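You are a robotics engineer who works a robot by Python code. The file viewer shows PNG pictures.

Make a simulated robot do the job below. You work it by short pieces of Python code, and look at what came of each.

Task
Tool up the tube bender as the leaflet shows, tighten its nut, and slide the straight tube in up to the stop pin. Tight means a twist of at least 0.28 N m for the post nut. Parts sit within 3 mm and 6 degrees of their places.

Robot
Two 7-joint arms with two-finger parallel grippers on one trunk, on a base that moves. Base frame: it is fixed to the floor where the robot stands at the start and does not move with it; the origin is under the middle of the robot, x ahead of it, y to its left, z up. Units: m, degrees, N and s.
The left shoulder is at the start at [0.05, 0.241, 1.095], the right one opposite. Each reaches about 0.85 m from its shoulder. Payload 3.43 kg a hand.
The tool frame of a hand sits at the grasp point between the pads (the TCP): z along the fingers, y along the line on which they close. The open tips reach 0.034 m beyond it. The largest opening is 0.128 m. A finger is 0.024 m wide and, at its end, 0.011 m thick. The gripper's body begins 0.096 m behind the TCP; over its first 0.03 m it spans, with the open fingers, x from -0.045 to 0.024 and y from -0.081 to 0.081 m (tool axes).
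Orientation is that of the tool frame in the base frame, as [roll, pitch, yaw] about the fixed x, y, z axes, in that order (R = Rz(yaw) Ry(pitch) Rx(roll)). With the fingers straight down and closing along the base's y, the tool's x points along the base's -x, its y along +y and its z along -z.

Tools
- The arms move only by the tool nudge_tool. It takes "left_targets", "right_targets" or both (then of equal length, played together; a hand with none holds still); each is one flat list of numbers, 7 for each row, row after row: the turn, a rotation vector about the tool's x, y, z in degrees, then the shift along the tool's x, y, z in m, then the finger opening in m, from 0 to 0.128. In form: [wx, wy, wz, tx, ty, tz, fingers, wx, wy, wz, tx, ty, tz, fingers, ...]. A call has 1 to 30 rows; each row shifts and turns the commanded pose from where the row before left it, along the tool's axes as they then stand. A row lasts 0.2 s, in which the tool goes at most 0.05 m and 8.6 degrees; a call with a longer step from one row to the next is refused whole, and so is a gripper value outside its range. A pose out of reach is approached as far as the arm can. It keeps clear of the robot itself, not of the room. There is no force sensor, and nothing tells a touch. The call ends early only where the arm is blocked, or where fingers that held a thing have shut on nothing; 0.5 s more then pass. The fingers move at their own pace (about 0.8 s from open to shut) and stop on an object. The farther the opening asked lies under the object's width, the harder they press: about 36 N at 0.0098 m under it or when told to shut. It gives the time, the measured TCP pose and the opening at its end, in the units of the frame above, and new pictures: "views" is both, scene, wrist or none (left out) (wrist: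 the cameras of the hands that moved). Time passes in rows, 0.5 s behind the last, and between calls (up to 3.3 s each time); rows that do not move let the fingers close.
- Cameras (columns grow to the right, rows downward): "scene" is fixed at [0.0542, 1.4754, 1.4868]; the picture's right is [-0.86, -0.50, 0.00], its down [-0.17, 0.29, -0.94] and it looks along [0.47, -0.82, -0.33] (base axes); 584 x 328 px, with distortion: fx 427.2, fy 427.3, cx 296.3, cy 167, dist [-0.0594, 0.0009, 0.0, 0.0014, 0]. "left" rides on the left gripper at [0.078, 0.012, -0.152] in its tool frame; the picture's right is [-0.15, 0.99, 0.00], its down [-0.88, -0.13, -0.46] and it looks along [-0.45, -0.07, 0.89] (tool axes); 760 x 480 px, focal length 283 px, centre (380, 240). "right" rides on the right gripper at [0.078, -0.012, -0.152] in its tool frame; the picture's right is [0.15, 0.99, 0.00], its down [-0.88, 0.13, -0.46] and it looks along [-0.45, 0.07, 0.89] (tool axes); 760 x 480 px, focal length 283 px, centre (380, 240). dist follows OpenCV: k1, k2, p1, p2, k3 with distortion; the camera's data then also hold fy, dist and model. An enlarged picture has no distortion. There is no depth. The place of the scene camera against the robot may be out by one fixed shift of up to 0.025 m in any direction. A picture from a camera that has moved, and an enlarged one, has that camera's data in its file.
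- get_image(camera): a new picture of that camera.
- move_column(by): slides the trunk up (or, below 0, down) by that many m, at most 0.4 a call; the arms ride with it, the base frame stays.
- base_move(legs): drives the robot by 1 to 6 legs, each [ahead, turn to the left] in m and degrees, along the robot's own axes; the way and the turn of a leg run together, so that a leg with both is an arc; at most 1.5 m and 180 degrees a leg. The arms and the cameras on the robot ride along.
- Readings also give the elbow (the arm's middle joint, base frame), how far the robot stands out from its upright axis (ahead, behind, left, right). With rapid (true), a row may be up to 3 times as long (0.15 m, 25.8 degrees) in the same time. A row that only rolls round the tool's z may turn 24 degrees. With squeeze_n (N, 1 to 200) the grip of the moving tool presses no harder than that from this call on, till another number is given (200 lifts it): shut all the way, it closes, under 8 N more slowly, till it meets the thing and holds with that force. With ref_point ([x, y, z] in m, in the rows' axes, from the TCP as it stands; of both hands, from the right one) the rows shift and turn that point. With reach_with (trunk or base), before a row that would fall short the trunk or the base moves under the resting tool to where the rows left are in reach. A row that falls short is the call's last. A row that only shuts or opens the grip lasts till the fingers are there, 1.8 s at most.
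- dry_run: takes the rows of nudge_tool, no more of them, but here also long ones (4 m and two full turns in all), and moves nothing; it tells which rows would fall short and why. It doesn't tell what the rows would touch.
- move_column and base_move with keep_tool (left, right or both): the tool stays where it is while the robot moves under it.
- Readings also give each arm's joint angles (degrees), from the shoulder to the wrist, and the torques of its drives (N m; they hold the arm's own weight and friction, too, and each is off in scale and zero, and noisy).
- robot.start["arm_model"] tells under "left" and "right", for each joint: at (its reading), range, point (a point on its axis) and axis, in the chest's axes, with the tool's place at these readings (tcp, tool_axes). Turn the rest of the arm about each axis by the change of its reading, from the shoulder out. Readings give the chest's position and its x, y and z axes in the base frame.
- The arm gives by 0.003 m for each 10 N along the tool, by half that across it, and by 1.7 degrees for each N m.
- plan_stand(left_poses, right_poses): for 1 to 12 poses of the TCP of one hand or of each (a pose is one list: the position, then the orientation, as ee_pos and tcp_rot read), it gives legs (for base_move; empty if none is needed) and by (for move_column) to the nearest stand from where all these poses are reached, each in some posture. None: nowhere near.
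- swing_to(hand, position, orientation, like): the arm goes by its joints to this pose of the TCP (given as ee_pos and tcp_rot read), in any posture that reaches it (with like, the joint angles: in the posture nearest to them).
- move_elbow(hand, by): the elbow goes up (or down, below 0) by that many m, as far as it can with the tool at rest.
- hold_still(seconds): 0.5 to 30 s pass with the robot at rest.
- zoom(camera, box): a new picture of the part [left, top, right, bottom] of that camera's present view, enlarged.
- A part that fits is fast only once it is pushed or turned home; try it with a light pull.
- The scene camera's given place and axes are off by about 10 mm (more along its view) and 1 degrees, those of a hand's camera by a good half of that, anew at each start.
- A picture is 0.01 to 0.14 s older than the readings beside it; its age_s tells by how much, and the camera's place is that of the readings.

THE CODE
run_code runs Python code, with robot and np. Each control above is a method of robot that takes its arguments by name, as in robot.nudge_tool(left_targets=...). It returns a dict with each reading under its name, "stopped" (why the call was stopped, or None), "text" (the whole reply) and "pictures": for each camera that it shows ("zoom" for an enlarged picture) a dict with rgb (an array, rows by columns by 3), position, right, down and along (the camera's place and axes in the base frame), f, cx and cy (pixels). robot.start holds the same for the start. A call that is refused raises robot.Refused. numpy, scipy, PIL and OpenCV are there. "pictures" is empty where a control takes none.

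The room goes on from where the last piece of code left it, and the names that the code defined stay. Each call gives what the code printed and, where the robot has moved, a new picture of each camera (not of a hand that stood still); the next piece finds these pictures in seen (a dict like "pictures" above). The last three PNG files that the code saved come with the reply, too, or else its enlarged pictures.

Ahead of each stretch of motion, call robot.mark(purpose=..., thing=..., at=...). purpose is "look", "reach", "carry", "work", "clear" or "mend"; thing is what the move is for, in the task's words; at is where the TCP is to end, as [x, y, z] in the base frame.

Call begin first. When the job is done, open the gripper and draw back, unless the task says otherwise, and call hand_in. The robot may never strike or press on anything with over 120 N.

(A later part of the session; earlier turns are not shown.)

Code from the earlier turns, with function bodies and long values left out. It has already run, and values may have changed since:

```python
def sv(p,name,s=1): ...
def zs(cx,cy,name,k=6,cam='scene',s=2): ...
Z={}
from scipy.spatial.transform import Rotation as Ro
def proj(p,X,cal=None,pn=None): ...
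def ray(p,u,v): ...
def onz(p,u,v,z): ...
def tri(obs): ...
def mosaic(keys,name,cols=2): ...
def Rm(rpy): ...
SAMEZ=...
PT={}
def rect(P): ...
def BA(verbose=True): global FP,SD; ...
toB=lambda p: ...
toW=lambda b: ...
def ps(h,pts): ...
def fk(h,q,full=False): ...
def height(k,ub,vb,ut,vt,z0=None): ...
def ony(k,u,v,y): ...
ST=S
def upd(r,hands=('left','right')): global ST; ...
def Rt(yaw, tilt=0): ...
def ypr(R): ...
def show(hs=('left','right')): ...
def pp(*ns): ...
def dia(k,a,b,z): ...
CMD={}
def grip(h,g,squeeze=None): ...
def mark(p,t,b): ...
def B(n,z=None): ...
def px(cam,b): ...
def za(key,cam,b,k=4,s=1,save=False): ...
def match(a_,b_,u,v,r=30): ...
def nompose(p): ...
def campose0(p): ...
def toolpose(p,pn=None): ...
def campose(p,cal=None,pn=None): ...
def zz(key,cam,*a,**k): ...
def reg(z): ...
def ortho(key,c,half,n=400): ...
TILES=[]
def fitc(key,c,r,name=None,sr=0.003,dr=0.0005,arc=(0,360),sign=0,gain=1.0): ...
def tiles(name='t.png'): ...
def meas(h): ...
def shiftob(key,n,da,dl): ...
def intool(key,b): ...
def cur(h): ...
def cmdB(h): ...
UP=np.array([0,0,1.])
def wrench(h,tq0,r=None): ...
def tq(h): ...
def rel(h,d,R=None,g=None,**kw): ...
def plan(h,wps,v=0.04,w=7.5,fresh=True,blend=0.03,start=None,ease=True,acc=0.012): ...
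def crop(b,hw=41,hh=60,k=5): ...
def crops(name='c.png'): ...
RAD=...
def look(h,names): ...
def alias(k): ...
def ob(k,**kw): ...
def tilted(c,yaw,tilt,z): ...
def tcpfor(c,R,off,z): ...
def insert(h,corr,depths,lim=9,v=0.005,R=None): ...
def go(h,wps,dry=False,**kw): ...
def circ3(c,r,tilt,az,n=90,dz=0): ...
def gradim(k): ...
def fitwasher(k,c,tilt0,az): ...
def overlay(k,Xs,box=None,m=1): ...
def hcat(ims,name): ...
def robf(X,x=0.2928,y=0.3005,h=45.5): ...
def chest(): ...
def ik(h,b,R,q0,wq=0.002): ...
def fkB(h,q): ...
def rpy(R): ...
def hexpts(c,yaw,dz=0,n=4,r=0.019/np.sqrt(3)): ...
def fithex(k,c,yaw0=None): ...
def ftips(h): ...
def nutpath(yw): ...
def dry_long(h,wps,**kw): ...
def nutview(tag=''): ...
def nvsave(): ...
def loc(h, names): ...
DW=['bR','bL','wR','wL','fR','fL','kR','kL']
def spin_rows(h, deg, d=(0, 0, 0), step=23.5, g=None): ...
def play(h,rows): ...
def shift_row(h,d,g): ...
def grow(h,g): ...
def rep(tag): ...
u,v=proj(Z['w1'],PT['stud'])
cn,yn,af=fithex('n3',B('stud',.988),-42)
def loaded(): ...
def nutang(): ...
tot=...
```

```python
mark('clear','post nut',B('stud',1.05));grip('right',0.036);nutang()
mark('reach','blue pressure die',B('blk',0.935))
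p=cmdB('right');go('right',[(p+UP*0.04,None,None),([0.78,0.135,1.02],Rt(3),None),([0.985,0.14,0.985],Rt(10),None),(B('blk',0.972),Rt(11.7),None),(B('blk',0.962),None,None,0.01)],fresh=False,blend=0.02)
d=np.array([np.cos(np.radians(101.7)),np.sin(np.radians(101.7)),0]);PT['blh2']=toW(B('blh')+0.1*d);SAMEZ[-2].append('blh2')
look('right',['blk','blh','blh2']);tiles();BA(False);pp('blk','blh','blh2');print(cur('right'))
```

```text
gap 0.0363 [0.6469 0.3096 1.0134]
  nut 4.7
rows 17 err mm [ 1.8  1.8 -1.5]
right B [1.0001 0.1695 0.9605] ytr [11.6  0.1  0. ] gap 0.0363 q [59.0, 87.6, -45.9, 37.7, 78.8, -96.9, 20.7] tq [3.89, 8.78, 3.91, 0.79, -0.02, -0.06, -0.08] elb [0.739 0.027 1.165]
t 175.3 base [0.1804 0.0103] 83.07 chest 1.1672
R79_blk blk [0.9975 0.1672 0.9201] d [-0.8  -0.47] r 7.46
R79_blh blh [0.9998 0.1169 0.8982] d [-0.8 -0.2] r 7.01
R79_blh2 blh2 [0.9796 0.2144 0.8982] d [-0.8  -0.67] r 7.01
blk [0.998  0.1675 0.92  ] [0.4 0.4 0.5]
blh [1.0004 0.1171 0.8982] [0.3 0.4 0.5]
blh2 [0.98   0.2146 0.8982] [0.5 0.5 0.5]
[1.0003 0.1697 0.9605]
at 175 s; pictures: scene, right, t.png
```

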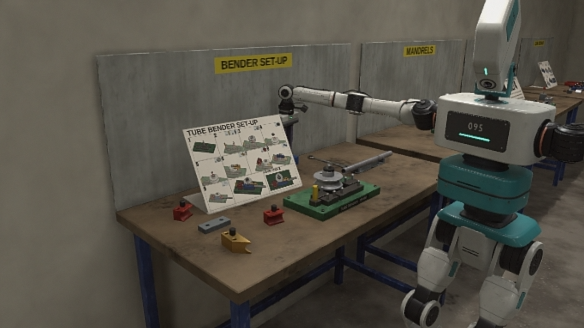

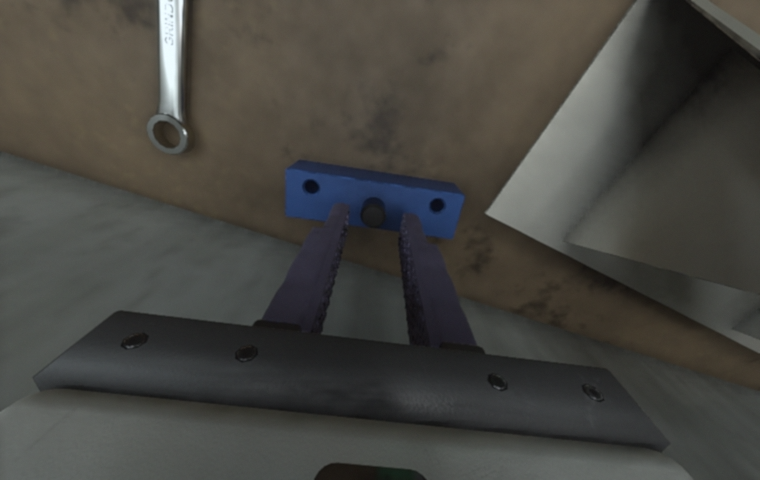

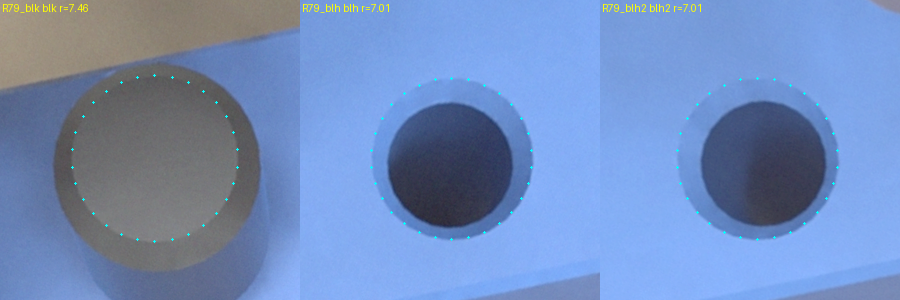

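```python
go('right',[(B('blk',0.9355),Rt(11.8),0.03)],v=0.012,quiet=True);t0=tq('right');grip('right',0)
def feat(h,names,at=None):
    out={}
    for n in names:
        b=B(n) if at is None else at[n];za('ft',h,b,6);c=fitc('ft',b,RAD[n][0],dr=.0002);out[n]=intool('ft',c)
    return out
def held(h,F): t,R=meas(h);return {n:toB(t+R@x) for n,x in F.items()}
FB=feat('right',['blk','blh','blh2']);print(FB,cur('right'))
mark('carry','blue pressure die',[0.572,0.284,0.984])
rel('right',[-0.004,-0.008,0.02],v=0.01,quiet=True);print(wrench('right',t0),ST['right_finger_gap'])
w=[([0.965,0.135,0.985],None,None),([0.78,0.135,1.05],Rt(30),None),([0.59,0.33,1.085],Rt(75),None)]
go('right',w,fresh=False,blend=0.04,acc=0.008,v=0.035)
print(feat('right',FB,held('right',FB)));tiles()
```

```text
gap 0.0186 [0.997  0.167  0.9375]
ft None [0.9984 0.1678 0.92  ] d [0.4  0.33] r 7.48
ft None [1.0007 0.1174 0.8982] d [0.28 0.28] r 7.03
ft None [0.9804 0.215  0.8982] d [0.4 0.4] r 7.01
{'blk': array([-0.0007,  0.0001,  0.0172]), 'blh': array([ 0.0075, -0.0498,  0.0388]), 'blh2': array([0.0071, 0.0499, 0.0392])} [0.9977 0.1675 0.9372]
[-0.2  0.  12.9] 0.0186
rows 20 err mm [-1.  -2.9  3.3]
right B [0.589  0.3271 1.0883] ytr [75.3  0.3  0.4] gap 0.0186 q [-8.8, 119.9, 22.0, 113.0, 121.6, -88.0, 38.8] tq [9.16, 9.72, 8.29, -5.6, 0.05, 0.06, -0.06] elb [0.694 0.044 1.323]
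t 184.1 base [0.1804 0.0103] 83.07 chest 1.1671
ft None [0.588  0.3286 1.0711] d [-1.   0.6] r 7.5
ft None [0.6341 0.308  1.0491] d [-0.92  0.48] r 7.05
ft None [0.5375 0.3339 1.0494] d [-1.2   0.72] r 7.05
{'blk': array([-0.0009,  0.0001,  0.0177]), 'blh': array([ 0.0074, -0.0499,  0.0393]), 'blh2': array([0.0068, 0.0501, 0.0397])}
at 184 s; pictures: scene, right, t.png
```

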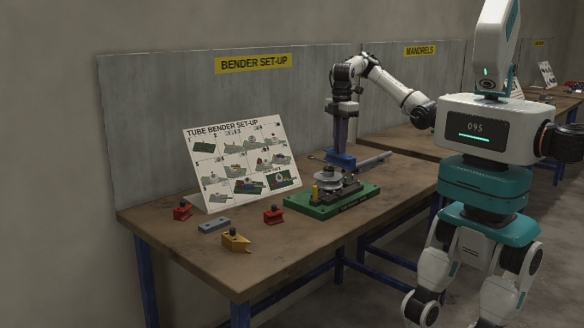

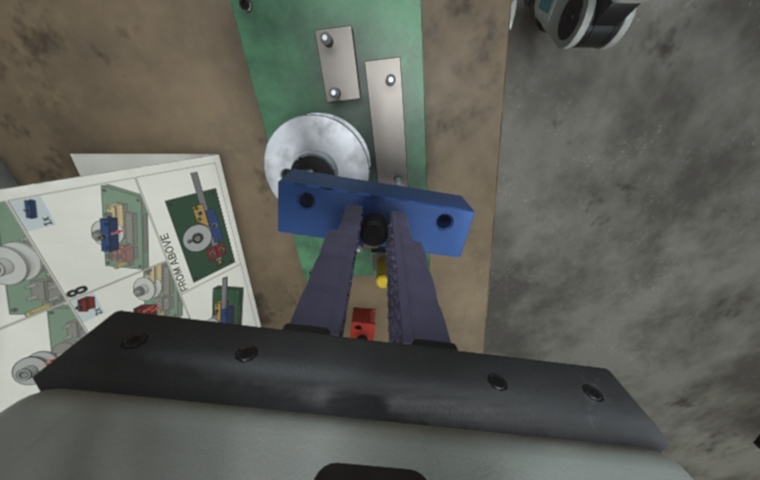

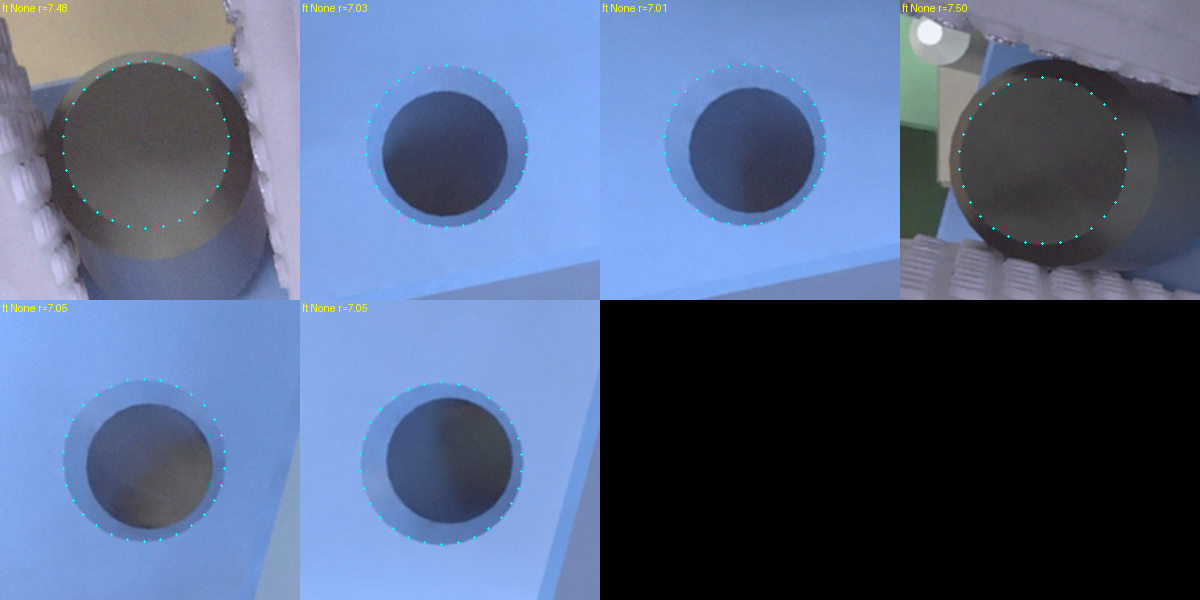

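```python
mark('reach','wiper die',B('wk',0.9355))
r=robot.base_move(legs=[[0.35,0],[0,-98]]);upd(r);CMD.clear();show()
print(feat('right',FB,held('right',FB)));TILES.clear()
look('left',['wk','whT','whB','r1k']);tiles();BA(False);pp('wk','whT','whB');print(cur('left'))
```

```text
left B [0.5686 0.78   1.079 ] ytr [-5.3 -0.  -0.2] gap 0.0462 q [86.7, 109.6, -57.1, 119.8, 107.1, -114.8, 24.1] tq [1.59, 0.85, 5.3, -1.19, -0.09, 0.04, 0.06] elb [0.324 0.896 1.183]
right B [ 0.4756 -0.0832  1.0888] ytr [-22.9   0.2   0.4] gap 0.0186 q [-8.7, 119.8, 22.0, 112.8, 121.6, -88.1, 38.6] tq [9.93, 10.51, 8.37, -5.51, 0.09, -0.03, -0.08] elb [ 0.18  -0.147  1.322]
t 190.9 base [0.221  0.3639] -14.83 chest 1.1675
ft None [ 0.4767 -0.0835  1.0716] d [ 0.25 -0.2 ] r 7.77
ft None [ 0.4492 -0.1255  1.0496] d [-0.32  0.48] r 7.01
ft None [ 0.4887 -0.0338  1.0499] d [-0.08  0.4 ] r 7.03
{'blk': array([-0.0014, -0.0002,  0.0171]), 'blh': array([ 0.0076, -0.0497,  0.0388]), 'blh2': array([0.007 , 0.05  , 0.0391])}
L84_wk wk [0.6066 0.7877 0.9201] d [0.   0.68] r 7.5
L84_whT whT [0.5857 0.7982 0.8983] d [-0.08  0.8 ] r 7.01
L84_whB whB [0.6294 0.7931 0.8983] d [0.   0.68] r 7.01
L84_r1k r1k [0.6404 0.5909 0.92  ] d [0.2  0.48] r 7.59
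wk [0.6066 0.7871 0.9201] [0.3 0.3 0.5]
whT [0.5857 0.7976 0.8983] [0.3 0.3 0.5]
whB [0.6294 0.7925 0.8983] [0.3 0.3 0.5]
[0.5697 0.7798 1.0788]
at 191 s; pictures: scene, right, left, t.png
```

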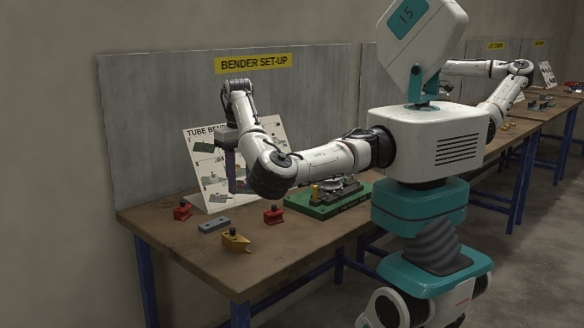

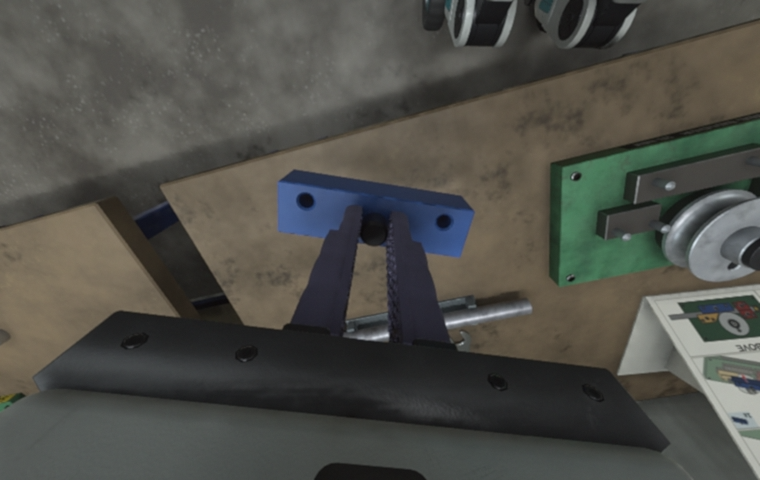

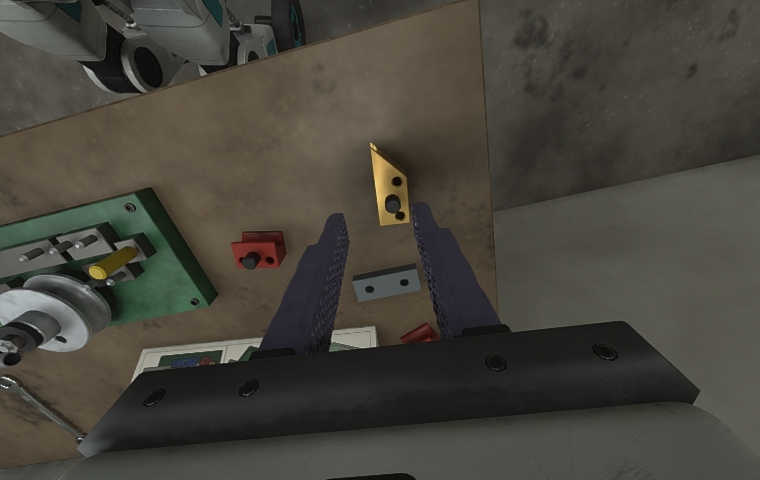

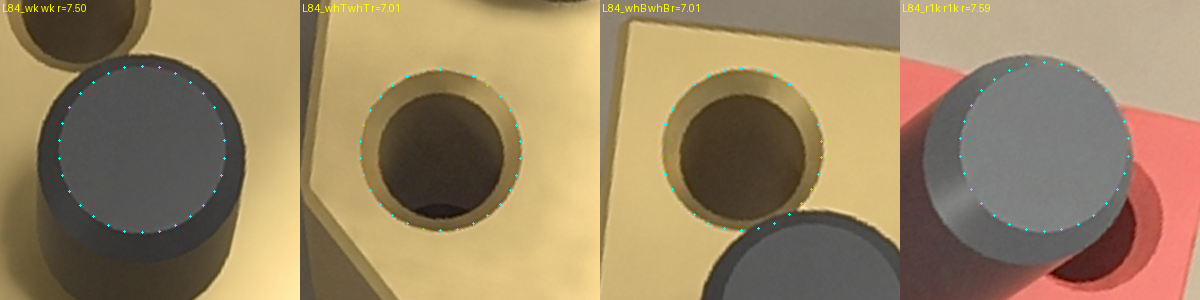

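```python
go('left',[(B('wk',0.985),Rt(-6.6),0.038),(B('wk',0.9355),None,0.032,0.015)],blend=0.025,quiet=True)
f0=feat('left',['wk']);print(f0);e=toB(meas('left')[1]@f0['wk'])
if np.hypot(e[0],e[1])>0.0015: rel('left',[e[0],e[1],0],g=0.026,quiet=True)
tl=tq('left');grip('left',0);FW=feat('left',['wk','whT']);print(FW,cur('left'));tiles()
def rigid2(P,Q):
    P=np.array(P)[:,:2];Q=np.array(Q)[:,:2];zp=(P-P.mean(0))@[1,1j];zq=(Q-Q.mean(0))@[1,1j];a=np.angle((zq*zp.conj()).sum())
    Rz=Ro.from_euler('z',a).as_matrix();return (lambda x:Rz@(np.array(x)-[*P.mean(0),0])+[*Q.mean(0),0]),np.degrees(a)
H=held('left',FW);T,a=rigid2([B('wk'),B('whT')],[H['wk'],H['whT']]);print('turned',a)
WC=[toB(onz('h5',u,v,.8975)) for u,v in [(231,41),(431,136),(510,362),(382,412)]]
T2,a2=rigid2([B('whT'),B('whB')],[B('wL'),B('wR')]);C=[T2(c) for c in WC];print(a2,C)
e=(C[1]-C[0])[:2];e/=np.linalg.norm(e);dd=(B('stud')-C[0])[:2];print('slant to post',abs(e[0]*dd[1]-e[1]*dd[0]))
za('x1','left',B('wk',.9),2,1);hcat([overlay('x1',[np.array([toW(T(c)) for c in WC]),circ3(T(B('whB')),.007,0,0,12)])],'m.png')
```

```text
ft None [0.6051 0.7864 0.9201] d [-1.55 -0.72] r 7.77
{'wk': array([-0.0007, -0.0016,  0.0157])}
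gap 0.0181 [0.6062 0.7862 0.9361]
ft None [0.6072 0.7863 0.9201] d [ 0.53 -0.8 ] r 7.46
ft None [0.5863 0.797  0.8983] d [ 0.53 -0.6 ] r 7.03
{'wk': array([-0.0006,  0.0001,  0.0155]), 'whT': array([0.0214, 0.0081, 0.0374])} [0.6066 0.7862 0.9356]
turned -0.43718035012343065
-83.37861641905192 [array([0.5937, 0.2829, 0.8975]), array([0.6327, 0.2446, 0.8975]), array([0.6315, 0.1848, 0.8975]), array([0.5934, 0.1851, 0.8975])]
slant to post 0.05595182576682215
at 195 s; pictures: scene, left, t.png, m.png
```

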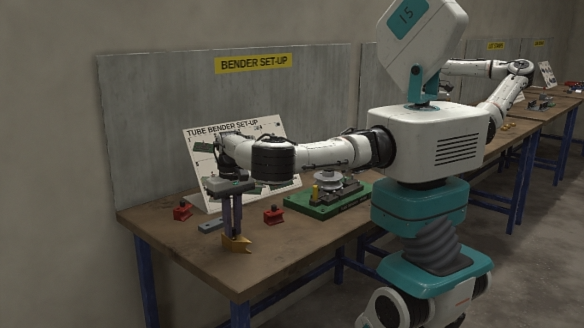

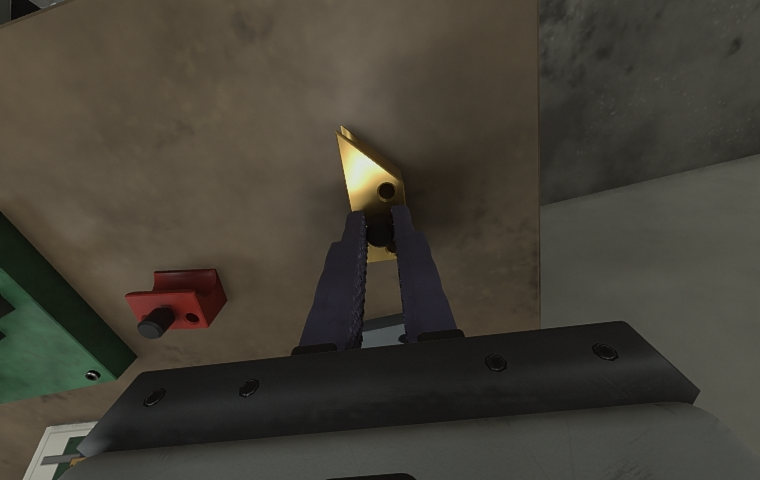

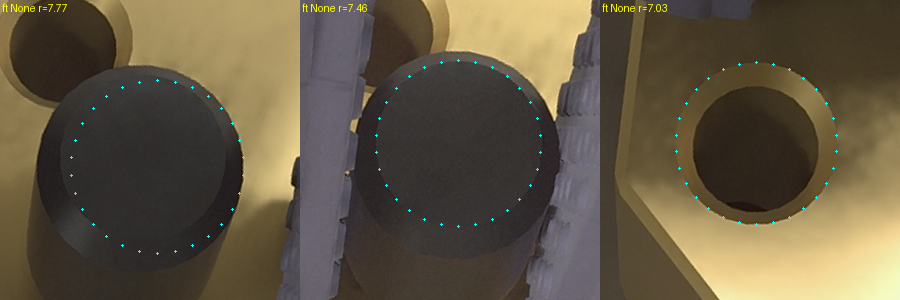

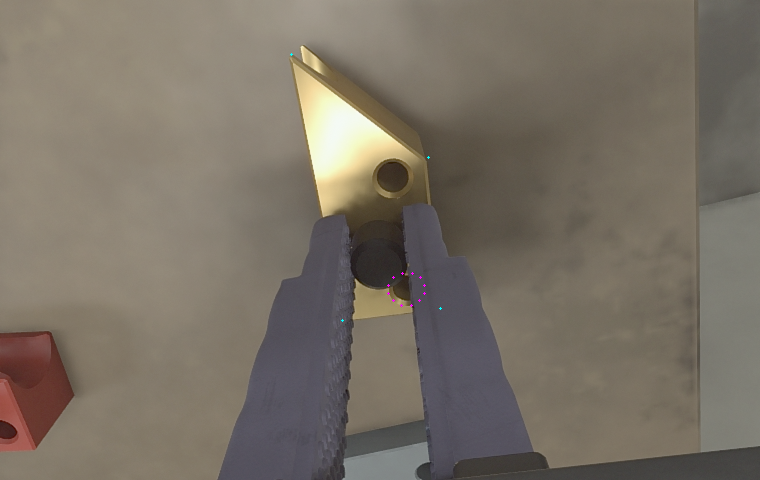

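```python
t,R=meas('left');FW['whB']=R.T@(toW(T(B('whB')))-t)
def placepose(h,F,pairs,z):
    # level tool pose that puts the held holes over the dowels
    Rl=Rt(0);P=[toB(Rl@F[a]) for a,_ in pairs];T,a=rigid2(P,[B(b) for _,b in pairs]);q=T([0,0,0]);q[2]=z;return q,a
PW=[('whT','wL'),('whB','wR')];q,yw=placepose('left',FW,PW,1.014);print(q,yw)
mark('carry','wiper die',[q[0],q[1],0.984])
p=cmdB('left');o=np.array([-0.002,-0.003,0])
w=[(p+[0.01,-0.005,0.075],None,None),([0.63,0.55,1.08],Rt(-45),None),([q[0]+o[0],q[1]+o[1],1.085],Rt(yw),None),(q+o,None,None,0.012)]
go('left',w,fresh=False,blend=0.02,acc=0.009,v=0.035)
loc('left',['bL','fR','fL','kR','kL','bR','stud']);H=held('left',FW);F2=feat('left',['wk','whT'],H);print(F2,held('left',F2),H['whB'],B('wL'),B('wR'));TILES.clear()
za('x1','left',H['whT'],2,1);za('x2','scene',H['whT'],6,1.3);mosaic(['x1','x2'],'m.png')
```

```text
[0.6117 0.218  1.014 ] -89.69717437241107
rows 28 err mm [-0.5 -1.  -1. ]
left B [0.6092 0.2139 1.013 ] ytr [-89.6  -0.2  -0.1] gap 0.0181 q [100.9, 4.9, -87.7, 86.8, 100.8, -93.9, 7.9] tq [17.85, 0.94, 7.89, -1.54, -0.09, -0.01, 0.0] elb [0.629 0.514 1.225]
t 201.4 base [0.221  0.3639] -14.83 chest 1.1674
loc {'bL': 1.3, 'bR': 0.3, 'stud': 9.3} [0.6094 0.2143 1.0142] [-89.61  -0.16  -0.13]
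ft None [0.6095 0.2137 0.9986] d [ 0.   -0.08] r 7.5
ft None [0.6173 0.2358 0.9768] d [ 0.   -0.08] r 7.03
{'wk': array([-0.0006,  0.0001,  0.0155]), 'whT': array([0.0213, 0.0081, 0.0374])} {'wk': array([0.6095, 0.2137, 0.9986]), 'whT': array([0.6173, 0.2358, 0.9768])} [0.6174 0.1919 0.9767] [0.6197 0.2395 0.9322] [0.6198 0.1954 0.9322]
at 201 s; pictures: scene, left, m.png
```

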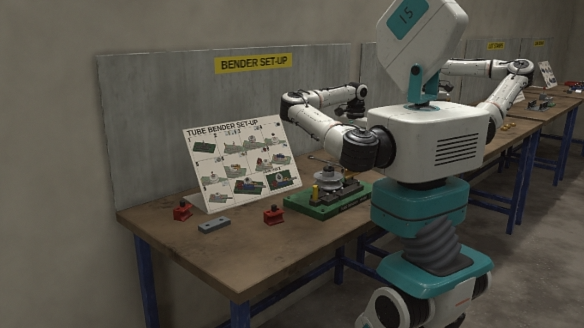

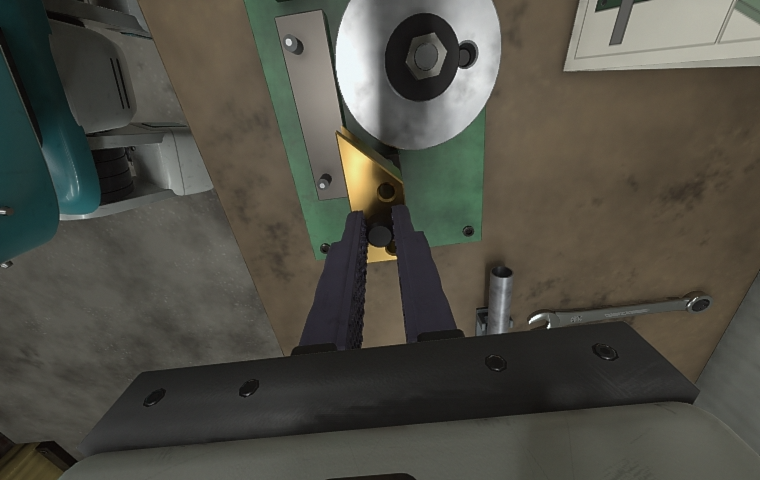

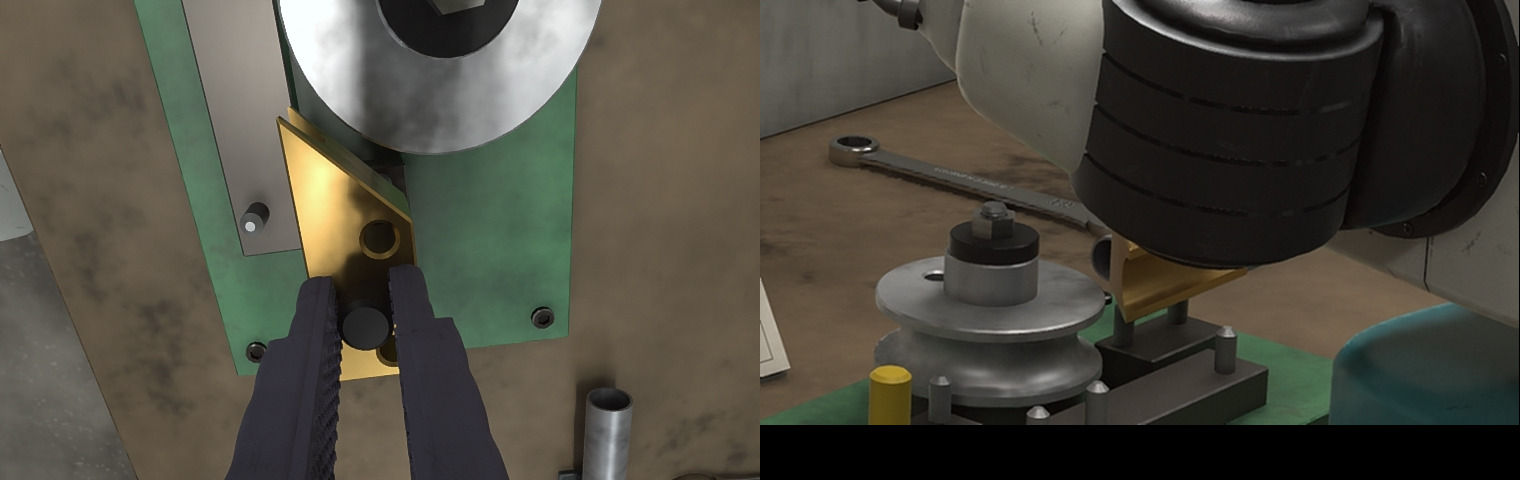

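```python
tl=insert('left',[0.0023,0.0035],[0.017,0.0345],v=0.004)
H=held('left',FW);print(H);za('x1','left',H['whT'],2,1);za('x2','scene',H['whT'],6,1.3);mosaic(['x1','x2'],'m.png')
```

```text
0.017 [0.6122 0.2189 0.9973] lag 0.3 [ 0.2 -0.1 -0.7] 0.0181
0.0345 [0.6112 0.2192 0.9844] lag 4.9 [ -0.2  -1.3 -13.5] 0.0181
{'wk': array([0.6113, 0.2187, 0.9689]), 'whT': array([0.6192, 0.2407, 0.9471]), 'whB': array([0.6193, 0.1967, 0.947 ])}
at 204 s; pictures: scene, left, m.png
```

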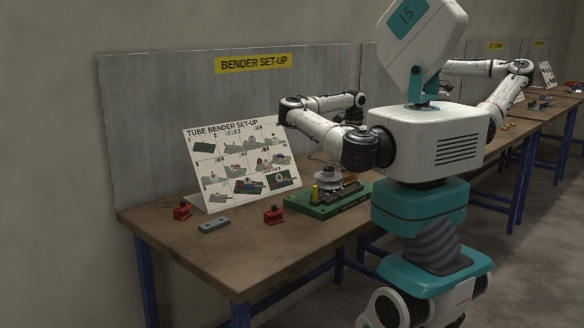

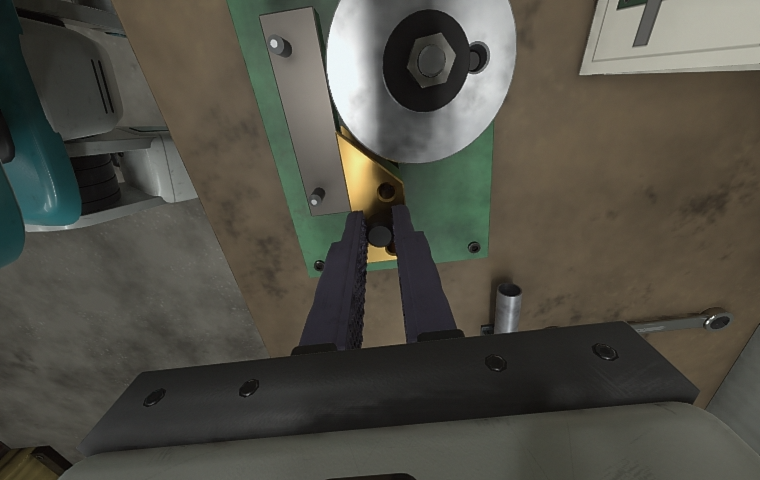

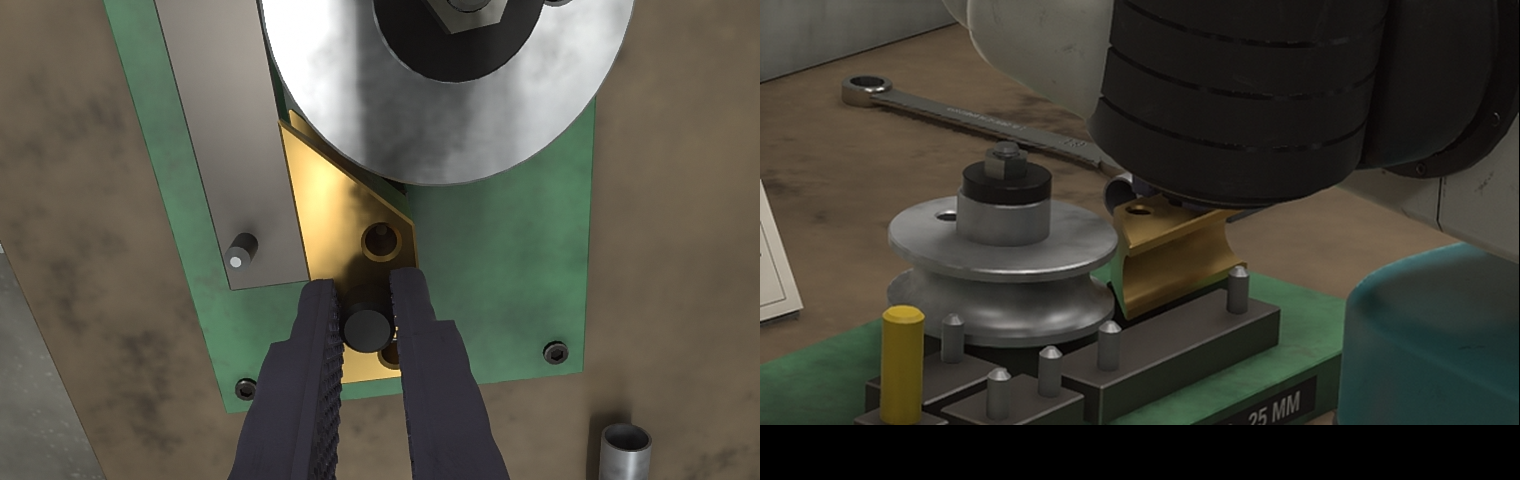

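```python
def release(h,thing,up=0.0035,g=0.03):
    mark('clear',thing,cur(h)+UP*0.06);play(h,shift_row(h,(0,0,up),0)+grow(h,g));print('released',cur(h),ST[h+'_finger_gap'])
release('left','wiper die')
mark('reach','red clamp die',B('r2k',0.9355))
p=cmdB('left');go('left',[(p+UP*0.075,None,None),([0.67,0.62,1.05],Rt(-72),0.036),(B('r2k',0.995),Rt(-64.6),0.04),(B('r2k',0.965),None,None,0.015)],fresh=False,blend=0.03)
d=np.array([np.cos(np.radians(115.4)),np.sin(np.radians(115.4)),0]);PT['r2hR']=toW(B('r2hL')-0.036*d);SAMEZ[-2].append('r2hR')
look('left',['r2k','r2hL','r2hR']);tiles();BA(False);pp('r2k','r2hL','r2hR');print(cur('left'))
```

```text
released [0.6104 0.2201 0.9853] 0.0294
rows 24 err mm [-0.1  0.9  1.1]
left B [0.8773 0.7796 0.9661] ytr [-64.6  -0.1  -0.2] gap 0.0386 q [92.4, 56.3, -85.9, 44.5, 86.5, -95.4, -61.7] tq [14.34, -0.16, 4.5, 0.53, -0.09, 0.07, 0.08] elb [0.576 0.777 1.176]
t 210.2 base [0.221  0.3639] -14.83 chest 1.1674
L92_r2k r2k [0.8776 0.7795 0.9201] d [0.13 0.8 ] r 7.48
L92_r2hL r2hL [0.877  0.7991 0.8982] d [-0.32  0.68] r 7.01
L92_r2hR r2hR [0.8925 0.7667 0.8982] d [-0.2  0.8] r 7.01
r2k [0.8776 0.7789 0.92  ] [0.4 0.4 0.5]
r2hL [0.8771 0.7986 0.8982] [0.4 0.3 0.5]
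r2hR [0.8926 0.7663 0.8983] [0.5 0.5 0.5]
[0.8769 0.7795 0.9664]
at 210 s; pictures: scene, left, t.png
```

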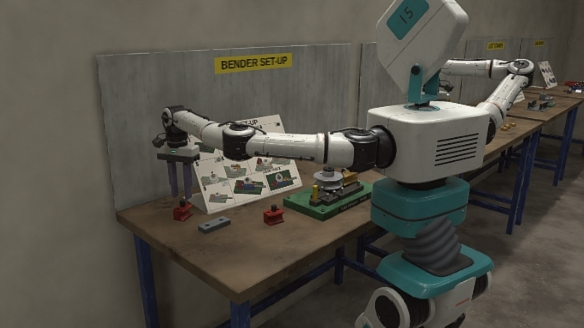

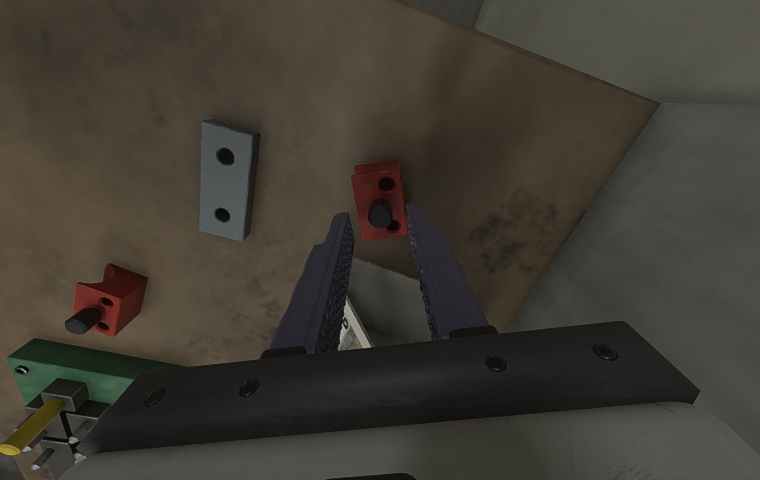

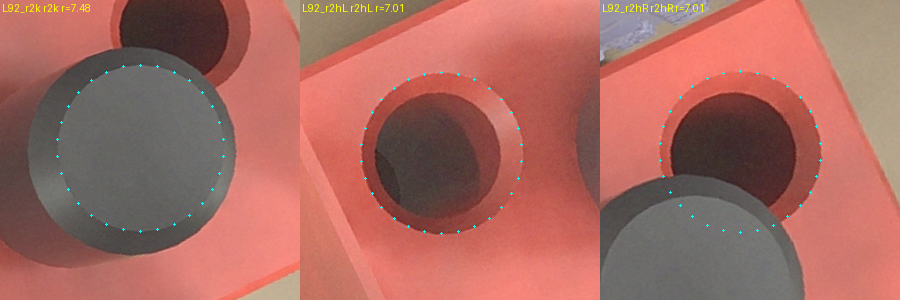

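```python
go('left',[(B('r2k',0.9357),Rt(-64.4),0.03)],v=0.012,quiet=True);grip('left',0);FR2=feat('left',['r2k','r2hL']);print(FR2,cur('left'))
H=held('left',FR2);T,a=rigid2([B('r2k'),B('r2hL')],[H['r2k'],H['r2hL']]);print('turned',a);assert abs(a)<2
t,R=meas('left');FR2['r2hR']=R.T@(toW(T(B('r2hR')))-t)
q,yw=placepose('left',FR2,[('r2hL','kL'),('r2hR','kR')],1.014);print(q,yw)
mark('carry','red clamp die',[q[0],q[1],0.984])
p=cmdB('left');o=np.array([0,0.0005,0])
go('left',[(p+[-0.008,0,0.065],None,None),([0.72,0.69,1.055],Rt(-75),None),([q[0],q[1]+o[1],1.065],Rt(yw),None),(q+o,None,None,0.012)],fresh=False,blend=0.02,acc=0.009,v=0.035)
loc('left',['bL','fR','fL','bR']);H=held('left',FR2);F2=feat('left',['r2k','r2hL'],H);print(F2,held('left',F2),H['r2hR'],B('kL'),B('kR'));tiles()
za('x1','left',H['r2hL'],2,1);za('x2','scene',H['r2hL'],6,1.3);mosaic(['x1','x2'],'m.png')
```

```text
gap 0.0184 [0.8776 0.7794 0.9354]
ft None [0.8778 0.779  0.92  ] d [0.2  0.13] r 7.48
ft None [0.8773 0.7987 0.8982] d [0.13 0.13] r 7.05
{'r2k': array([0.0004, 0.0001, 0.0159]), 'r2hL': array([0.0185, 0.0082, 0.0377])} [0.8778 0.7786 0.9359]
turned 0.21761957188948097
[0.6114 0.3948 1.014 ] -90.01386415815621
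rows 24 err mm [-0.1 -0.5 -1.6]
left B [0.6113 0.3949 1.0124] ytr [-89.6   0.1   0.2] gap 0.0184 q [100.0, 38.9, -85.0, 118.5, 102.0, -95.9, 5.9] tq [14.55, -0.06, 7.11, -1.38, -0.11, 0.07, 0.08] elb [0.621 0.694 1.216]
t 218.3 base [0.221  0.3639] -14.83 chest 1.1661
loc {'fL': 0.4} [0.6116 0.3945 1.012 ] [-89.64   0.15   0.22]
ft None [0.6118 0.3948 0.9961] d [ 0.   -0.08] r 7.5
ft None [0.6197 0.4128 0.9744] d [ 0.   -0.13] r 7.05
{'r2k': array([0.0003, 0.0001, 0.0159]), 'r2hL': array([0.0184, 0.0081, 0.0377])} {'r2k': array([0.6118, 0.3948, 0.9961]), 'r2hL': array([0.6197, 0.4128, 0.9744])} [0.62   0.3771 0.9743] [0.6196 0.4134 0.9322] [0.6196 0.3774 0.9322]
at 218 s; pictures: scene, left, t.png, m.png
```

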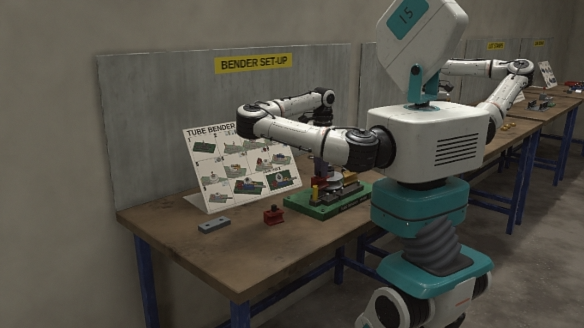

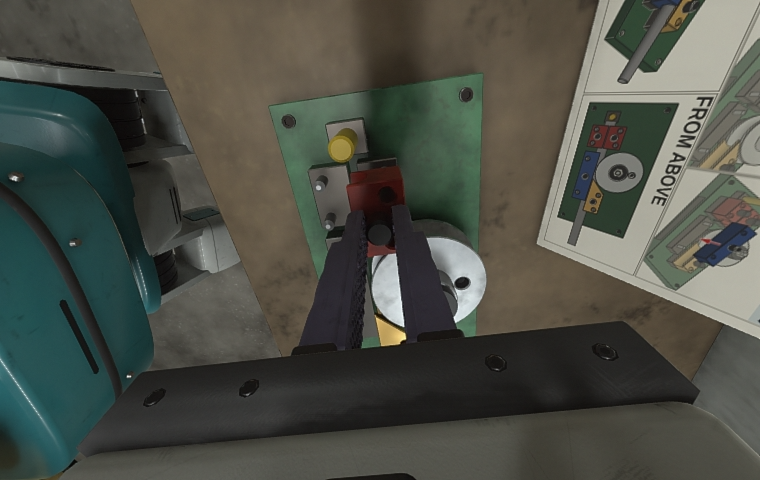

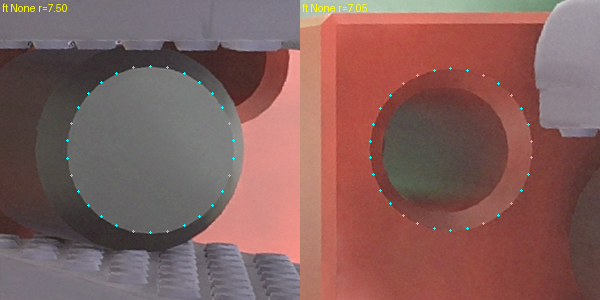

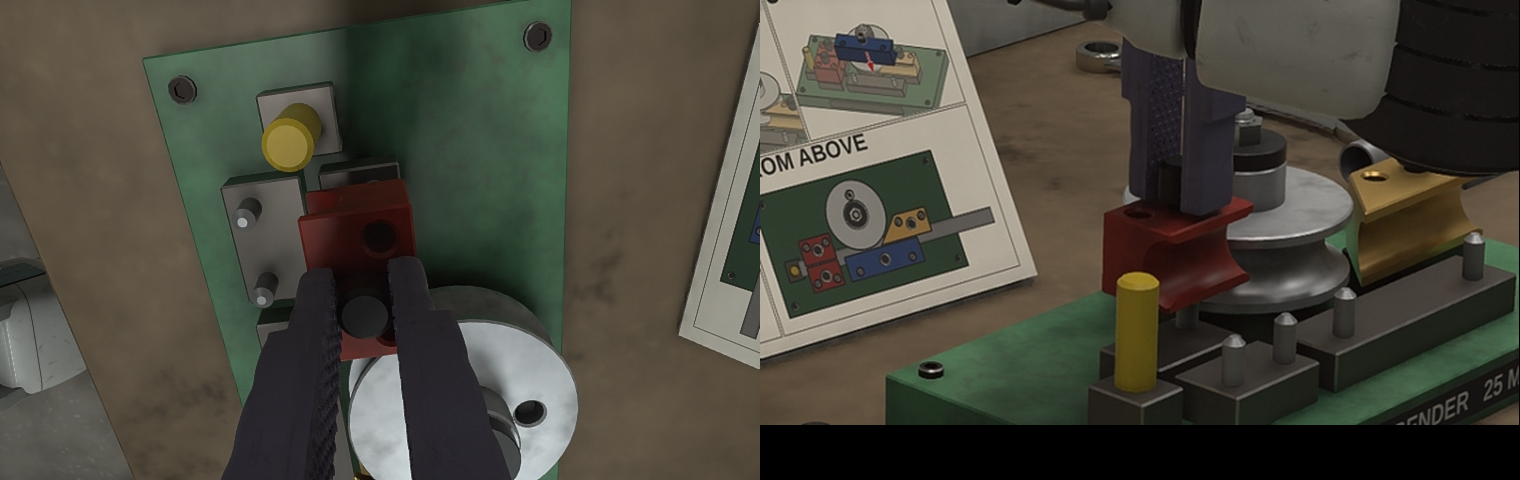

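```python
tl=insert('left',[-0.0002,0.0004],[0.015,0.032],v=0.004)
H=held('left',FR2);print(H);assert H['r2hL'][2]<0.949
release('left','red clamp die')
mark('reach','second red clamp die',B('r1k',0.9355))
p=cmdB('left');go('left',[(p+UP*0.045,None,None),(B('r1k',1.015),Rt(-15),0.038),(B('r1k',0.9357),Rt(-12.6),0.034,0.015)],fresh=False,blend=0.02)
f0=feat('left',['r1k']);print(f0);tiles();za('x1','left',B('r1k',.9),2.5,1);za('x2','scene',B('kL',.94),6,1.3);mosaic(['x1','x2'],'m.png');pp('r1k','r1hL','r1hR')
```

```text
0.015 [0.6127 0.3944 0.9943] lag -4.7 [ 0.1 -0.5 -0.8] 0.0184
0.032 [0.612  0.3969 0.9849] lag 2.9 [  2.1  -3.9 -15.4] 0.0184
{'r2k': array([0.6122, 0.3972, 0.969 ]), 'r2hL': array([0.6201, 0.4154, 0.9472]), 'r2hR': array([0.6204, 0.3795, 0.9472])}
released [0.6115 0.3944 0.983 ] 0.0305
rows 20 err mm [-0.3 -0.4 -2.3]
left B [0.64   0.5901 0.9334] ytr [-12.7   0.3  -0.2] gap 0.0335 q [92.8, 78.0, -92.4, 127.3, 90.6, -89.5, 51.6] tq [7.74, 0.13, 5.1, -0.05, -0.11, 0.13, 0.06] elb [0.488 0.853 1.171]
t 226.2 base [0.221  0.3639] -14.83 chest 1.1655
ft None [0.6402 0.5914 0.92  ] d [-0.13  0.87] r 7.5
{'r1k': array([0.0007, 0.0005, 0.0139])}
r1k [0.6403 0.5905 0.92  ] [0.3 0.3 0.5]
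r1hL [0.652  0.6067 0.8983] [0.3 0.3 0.5]
r1hR [0.6439 0.571  0.8983] [0.4 0.3 0.5]
at 226 s; pictures: scene, left, t.png, m.png
```

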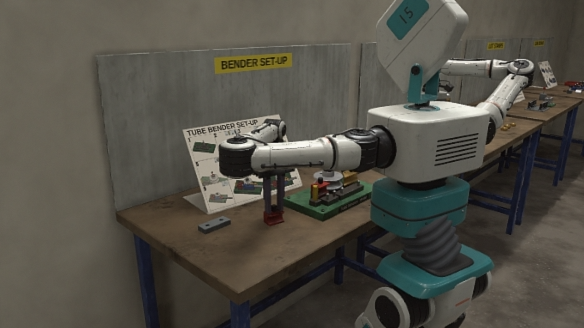

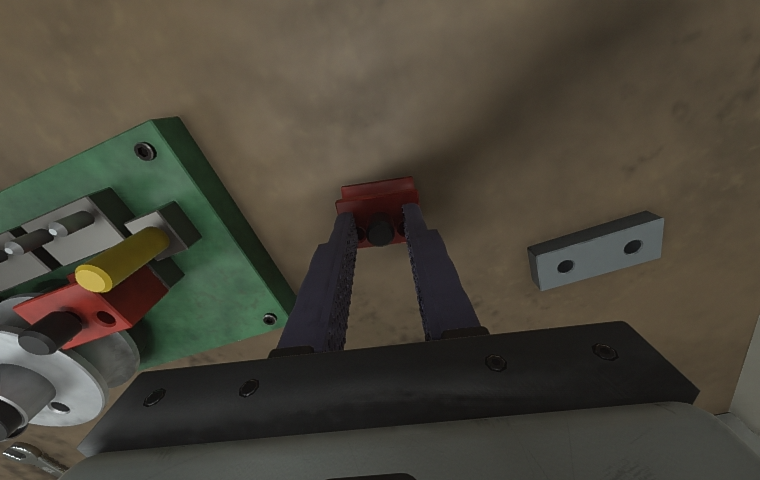

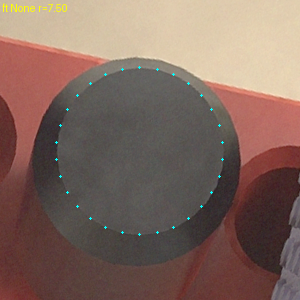

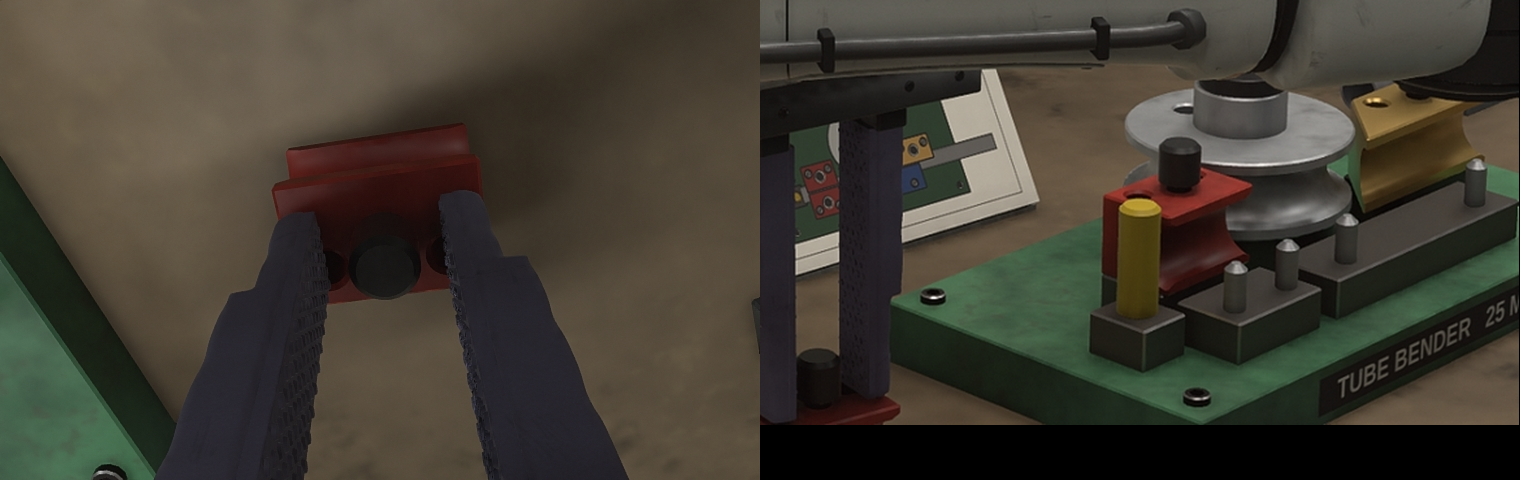

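```python
C0=[toB(onz('x1',u,v,.8975)) for u,v in [(273,185),(477,156)]];print(C0,np.degrees(np.arctan2(*(C0[1]-C0[0])[1::-1])))
grip('left',0);FR1=feat('left',['r1k']);TILES.clear();H=held('left',FR1);t,R=meas('left');sh=H['r1k']-B('r1k')
for n in ('r1hL','r1hR'): FR1[n]=R.T@(toW(B(n)+sh)-t)
print(FR1);q,yw=placepose('left',FR1,[('r1hR','fL'),('r1hL','fR')],1.014);print(q,yw)
mark('carry','second red clamp die',[q[0],q[1],0.982])
p=cmdB('left');o=np.array([-0.003,0,0])
go('left',[(p+[0,0,0.065],Rt(-45),None),([0.605,0.51,1.06],Rt(-120),None),([q[0]+o[0],q[1],1.065],Rt(yw+2),None),(q+o+UP*0.03,Rt(yw),None,0.012),(q+o,None,None,0.01)],fresh=False,blend=0.02,acc=0.009,v=0.035,w=8.3)
loc('left',['bL','bR']);H=held('left',FR1);F2=feat('left',['r1k'],H);TILES.clear();print(F2,H,B('fL'),B('fR'))
za('x1','left',H['r1k']-UP*0.02,2.5,1);za('x2','scene',H['r1hR'],6,1.3);mosaic(['x1','x2'],'m.png')
```

```text
[array([0.6148, 0.5682, 0.8975]), array([0.627 , 0.6232, 0.8975])] 77.54013144571661
gap 0.0187 [0.6396 0.5905 0.9333]
ft None [0.6401 0.5912 0.92  ] d [-0.2   0.68] r 7.48
{'r1k': array([0.0001, 0.0001, 0.0137]), 'r1hL': array([-0.0076,  0.0186,  0.0355]), 'r1hR': array([-0.0076, -0.018 ,  0.0356])}
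[0.5712 0.3956 1.014 ] -179.97278180599926
rows 29 err mm [ 2.  -1.2 -2.8]
left B [0.5702 0.3945 1.0112] ytr [-179.8   -0.1   -0.2] gap 0.0187 q [97.7, 37.5, -81.0, 125.6, 103.0, -97.6, -75.4] tq [12.81, -0.91, 6.29, -2.03, 0.05, 0.16, 0.06] elb [0.623 0.686 1.203]
t 233.1 base [0.221  0.3639] -14.83 chest 1.165
loc {'bL': 0.2, 'bR': 0.4} [0.569  0.3948 1.0117] [-179.85   -0.1    -0.12]
ft None [0.5691 0.3947 0.9979] d [0.   0.07] r 7.48
{'r1k': array([0.0001, 0.0001, 0.0137])} {'r1k': array([0.5691, 0.3947, 0.9979]), 'r1hL': array([0.5615, 0.3762, 0.9762]), 'r1hR': array([0.5614, 0.4128, 0.9761])} [0.5636 0.4133 0.9322] [0.5637 0.3774 0.9322]
at 233 s; pictures: scene, left, m.png
```

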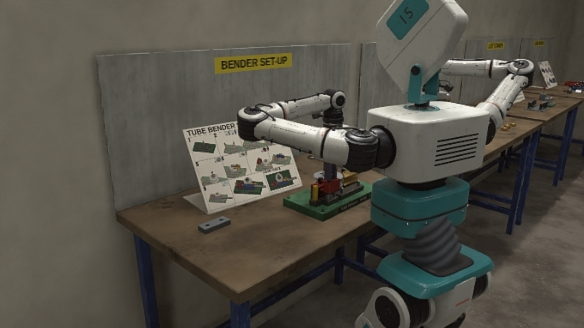

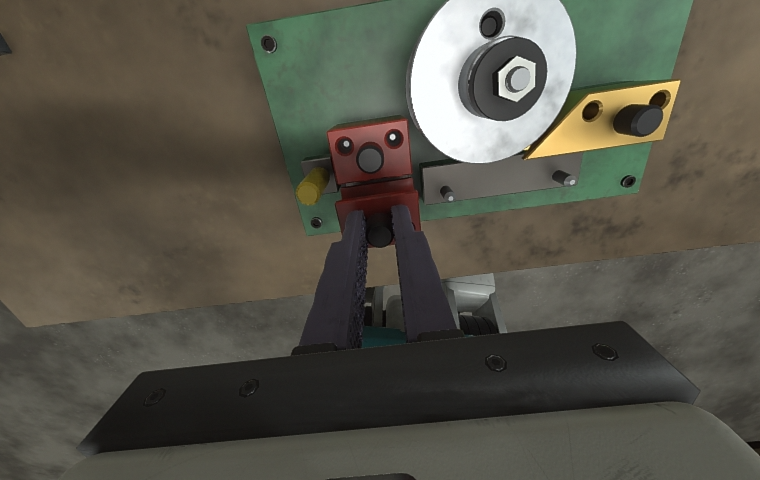

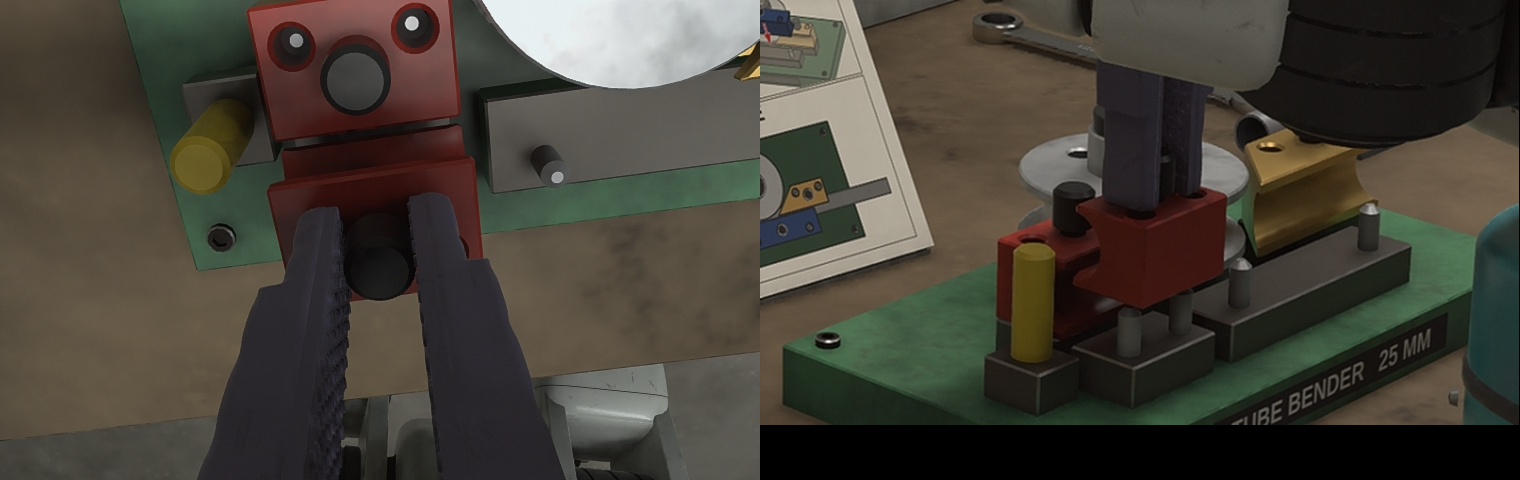

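```python
tl=insert('left',[0.0021,0.0008],[0.016,0.0335],v=0.004)
H=held('left',FR1);print(H);assert H['r1hL'][2]<0.949
za('x1','left',H['r1k']-UP*0.02,2.5,1)
release('left','second red clamp die')
mark('clear','second red clamp die',[0.63,0.72,1.05])
p=cmdB('left');go('left',[(p+UP*0.06,None,None),([0.63,0.72,1.05],Rt(-125),0.06)],fresh=False,blend=0.02)
za('x2','scene',B('bL',.94),6,1.3);mosaic(['x1','x2'],'m.png')
F2=feat('right',FB,held('right',FB));TILES.clear();print(F2);FB.update({k:F2[k] for k in ('blh','blh2')})
q,yw=placepose('right',FB,[('blh','bR'),('blh2','bL')],1.016);print(q,yw)
```

```text
0.016 [0.5717 0.396  0.9956] lag -2.4 [ 0.8  0.  -0.3] 0.0187
0.0335 [0.5713 0.3956 0.9842] lag 3.7 [ -0.5  -3.7 -12.4] 0.0187
{'r1k': array([0.5715, 0.3955, 0.9705]), 'r1hL': array([0.5639, 0.377 , 0.9487]), 'r1hR': array([0.5638, 0.4136, 0.9486])}
released [0.5712 0.3953 0.9831] 0.0306
rows 13 err mm [ 0.  -1.4 -2.5]
left B [0.63   0.7186 1.0475] ytr [-124.8   -0.1    0.5] gap 0.0595 q [97.9, 94.8, -73.9, 118.9, 101.4, -110.7, -83.8] tq [4.54, -1.3, 5.39, -1.37, -0.2, -0.06, -0.02] elb [0.407 0.89  1.17 ]
t 239.8 base [0.221  0.3639] -14.83 chest 1.1652
ft None [ 0.4768 -0.0835  1.0717] d [ 0.33 -0.2 ] r 7.77
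ft None [ 0.4493 -0.1255  1.0497] d [-0.2  0.4] r 7.01
ft None [ 0.4888 -0.0339  1.05  ] d [-0.08  0.4 ] r 7.03
{'blk': array([-0.0014, -0.0002,  0.0172]), 'blh': array([ 0.0075, -0.0497,  0.0388]), 'blh2': array([0.007 , 0.05  , 0.0392])}
[0.571  0.2843 1.016 ] 0.34728355329810134
at 240 s; pictures: scene, left, m.png
```

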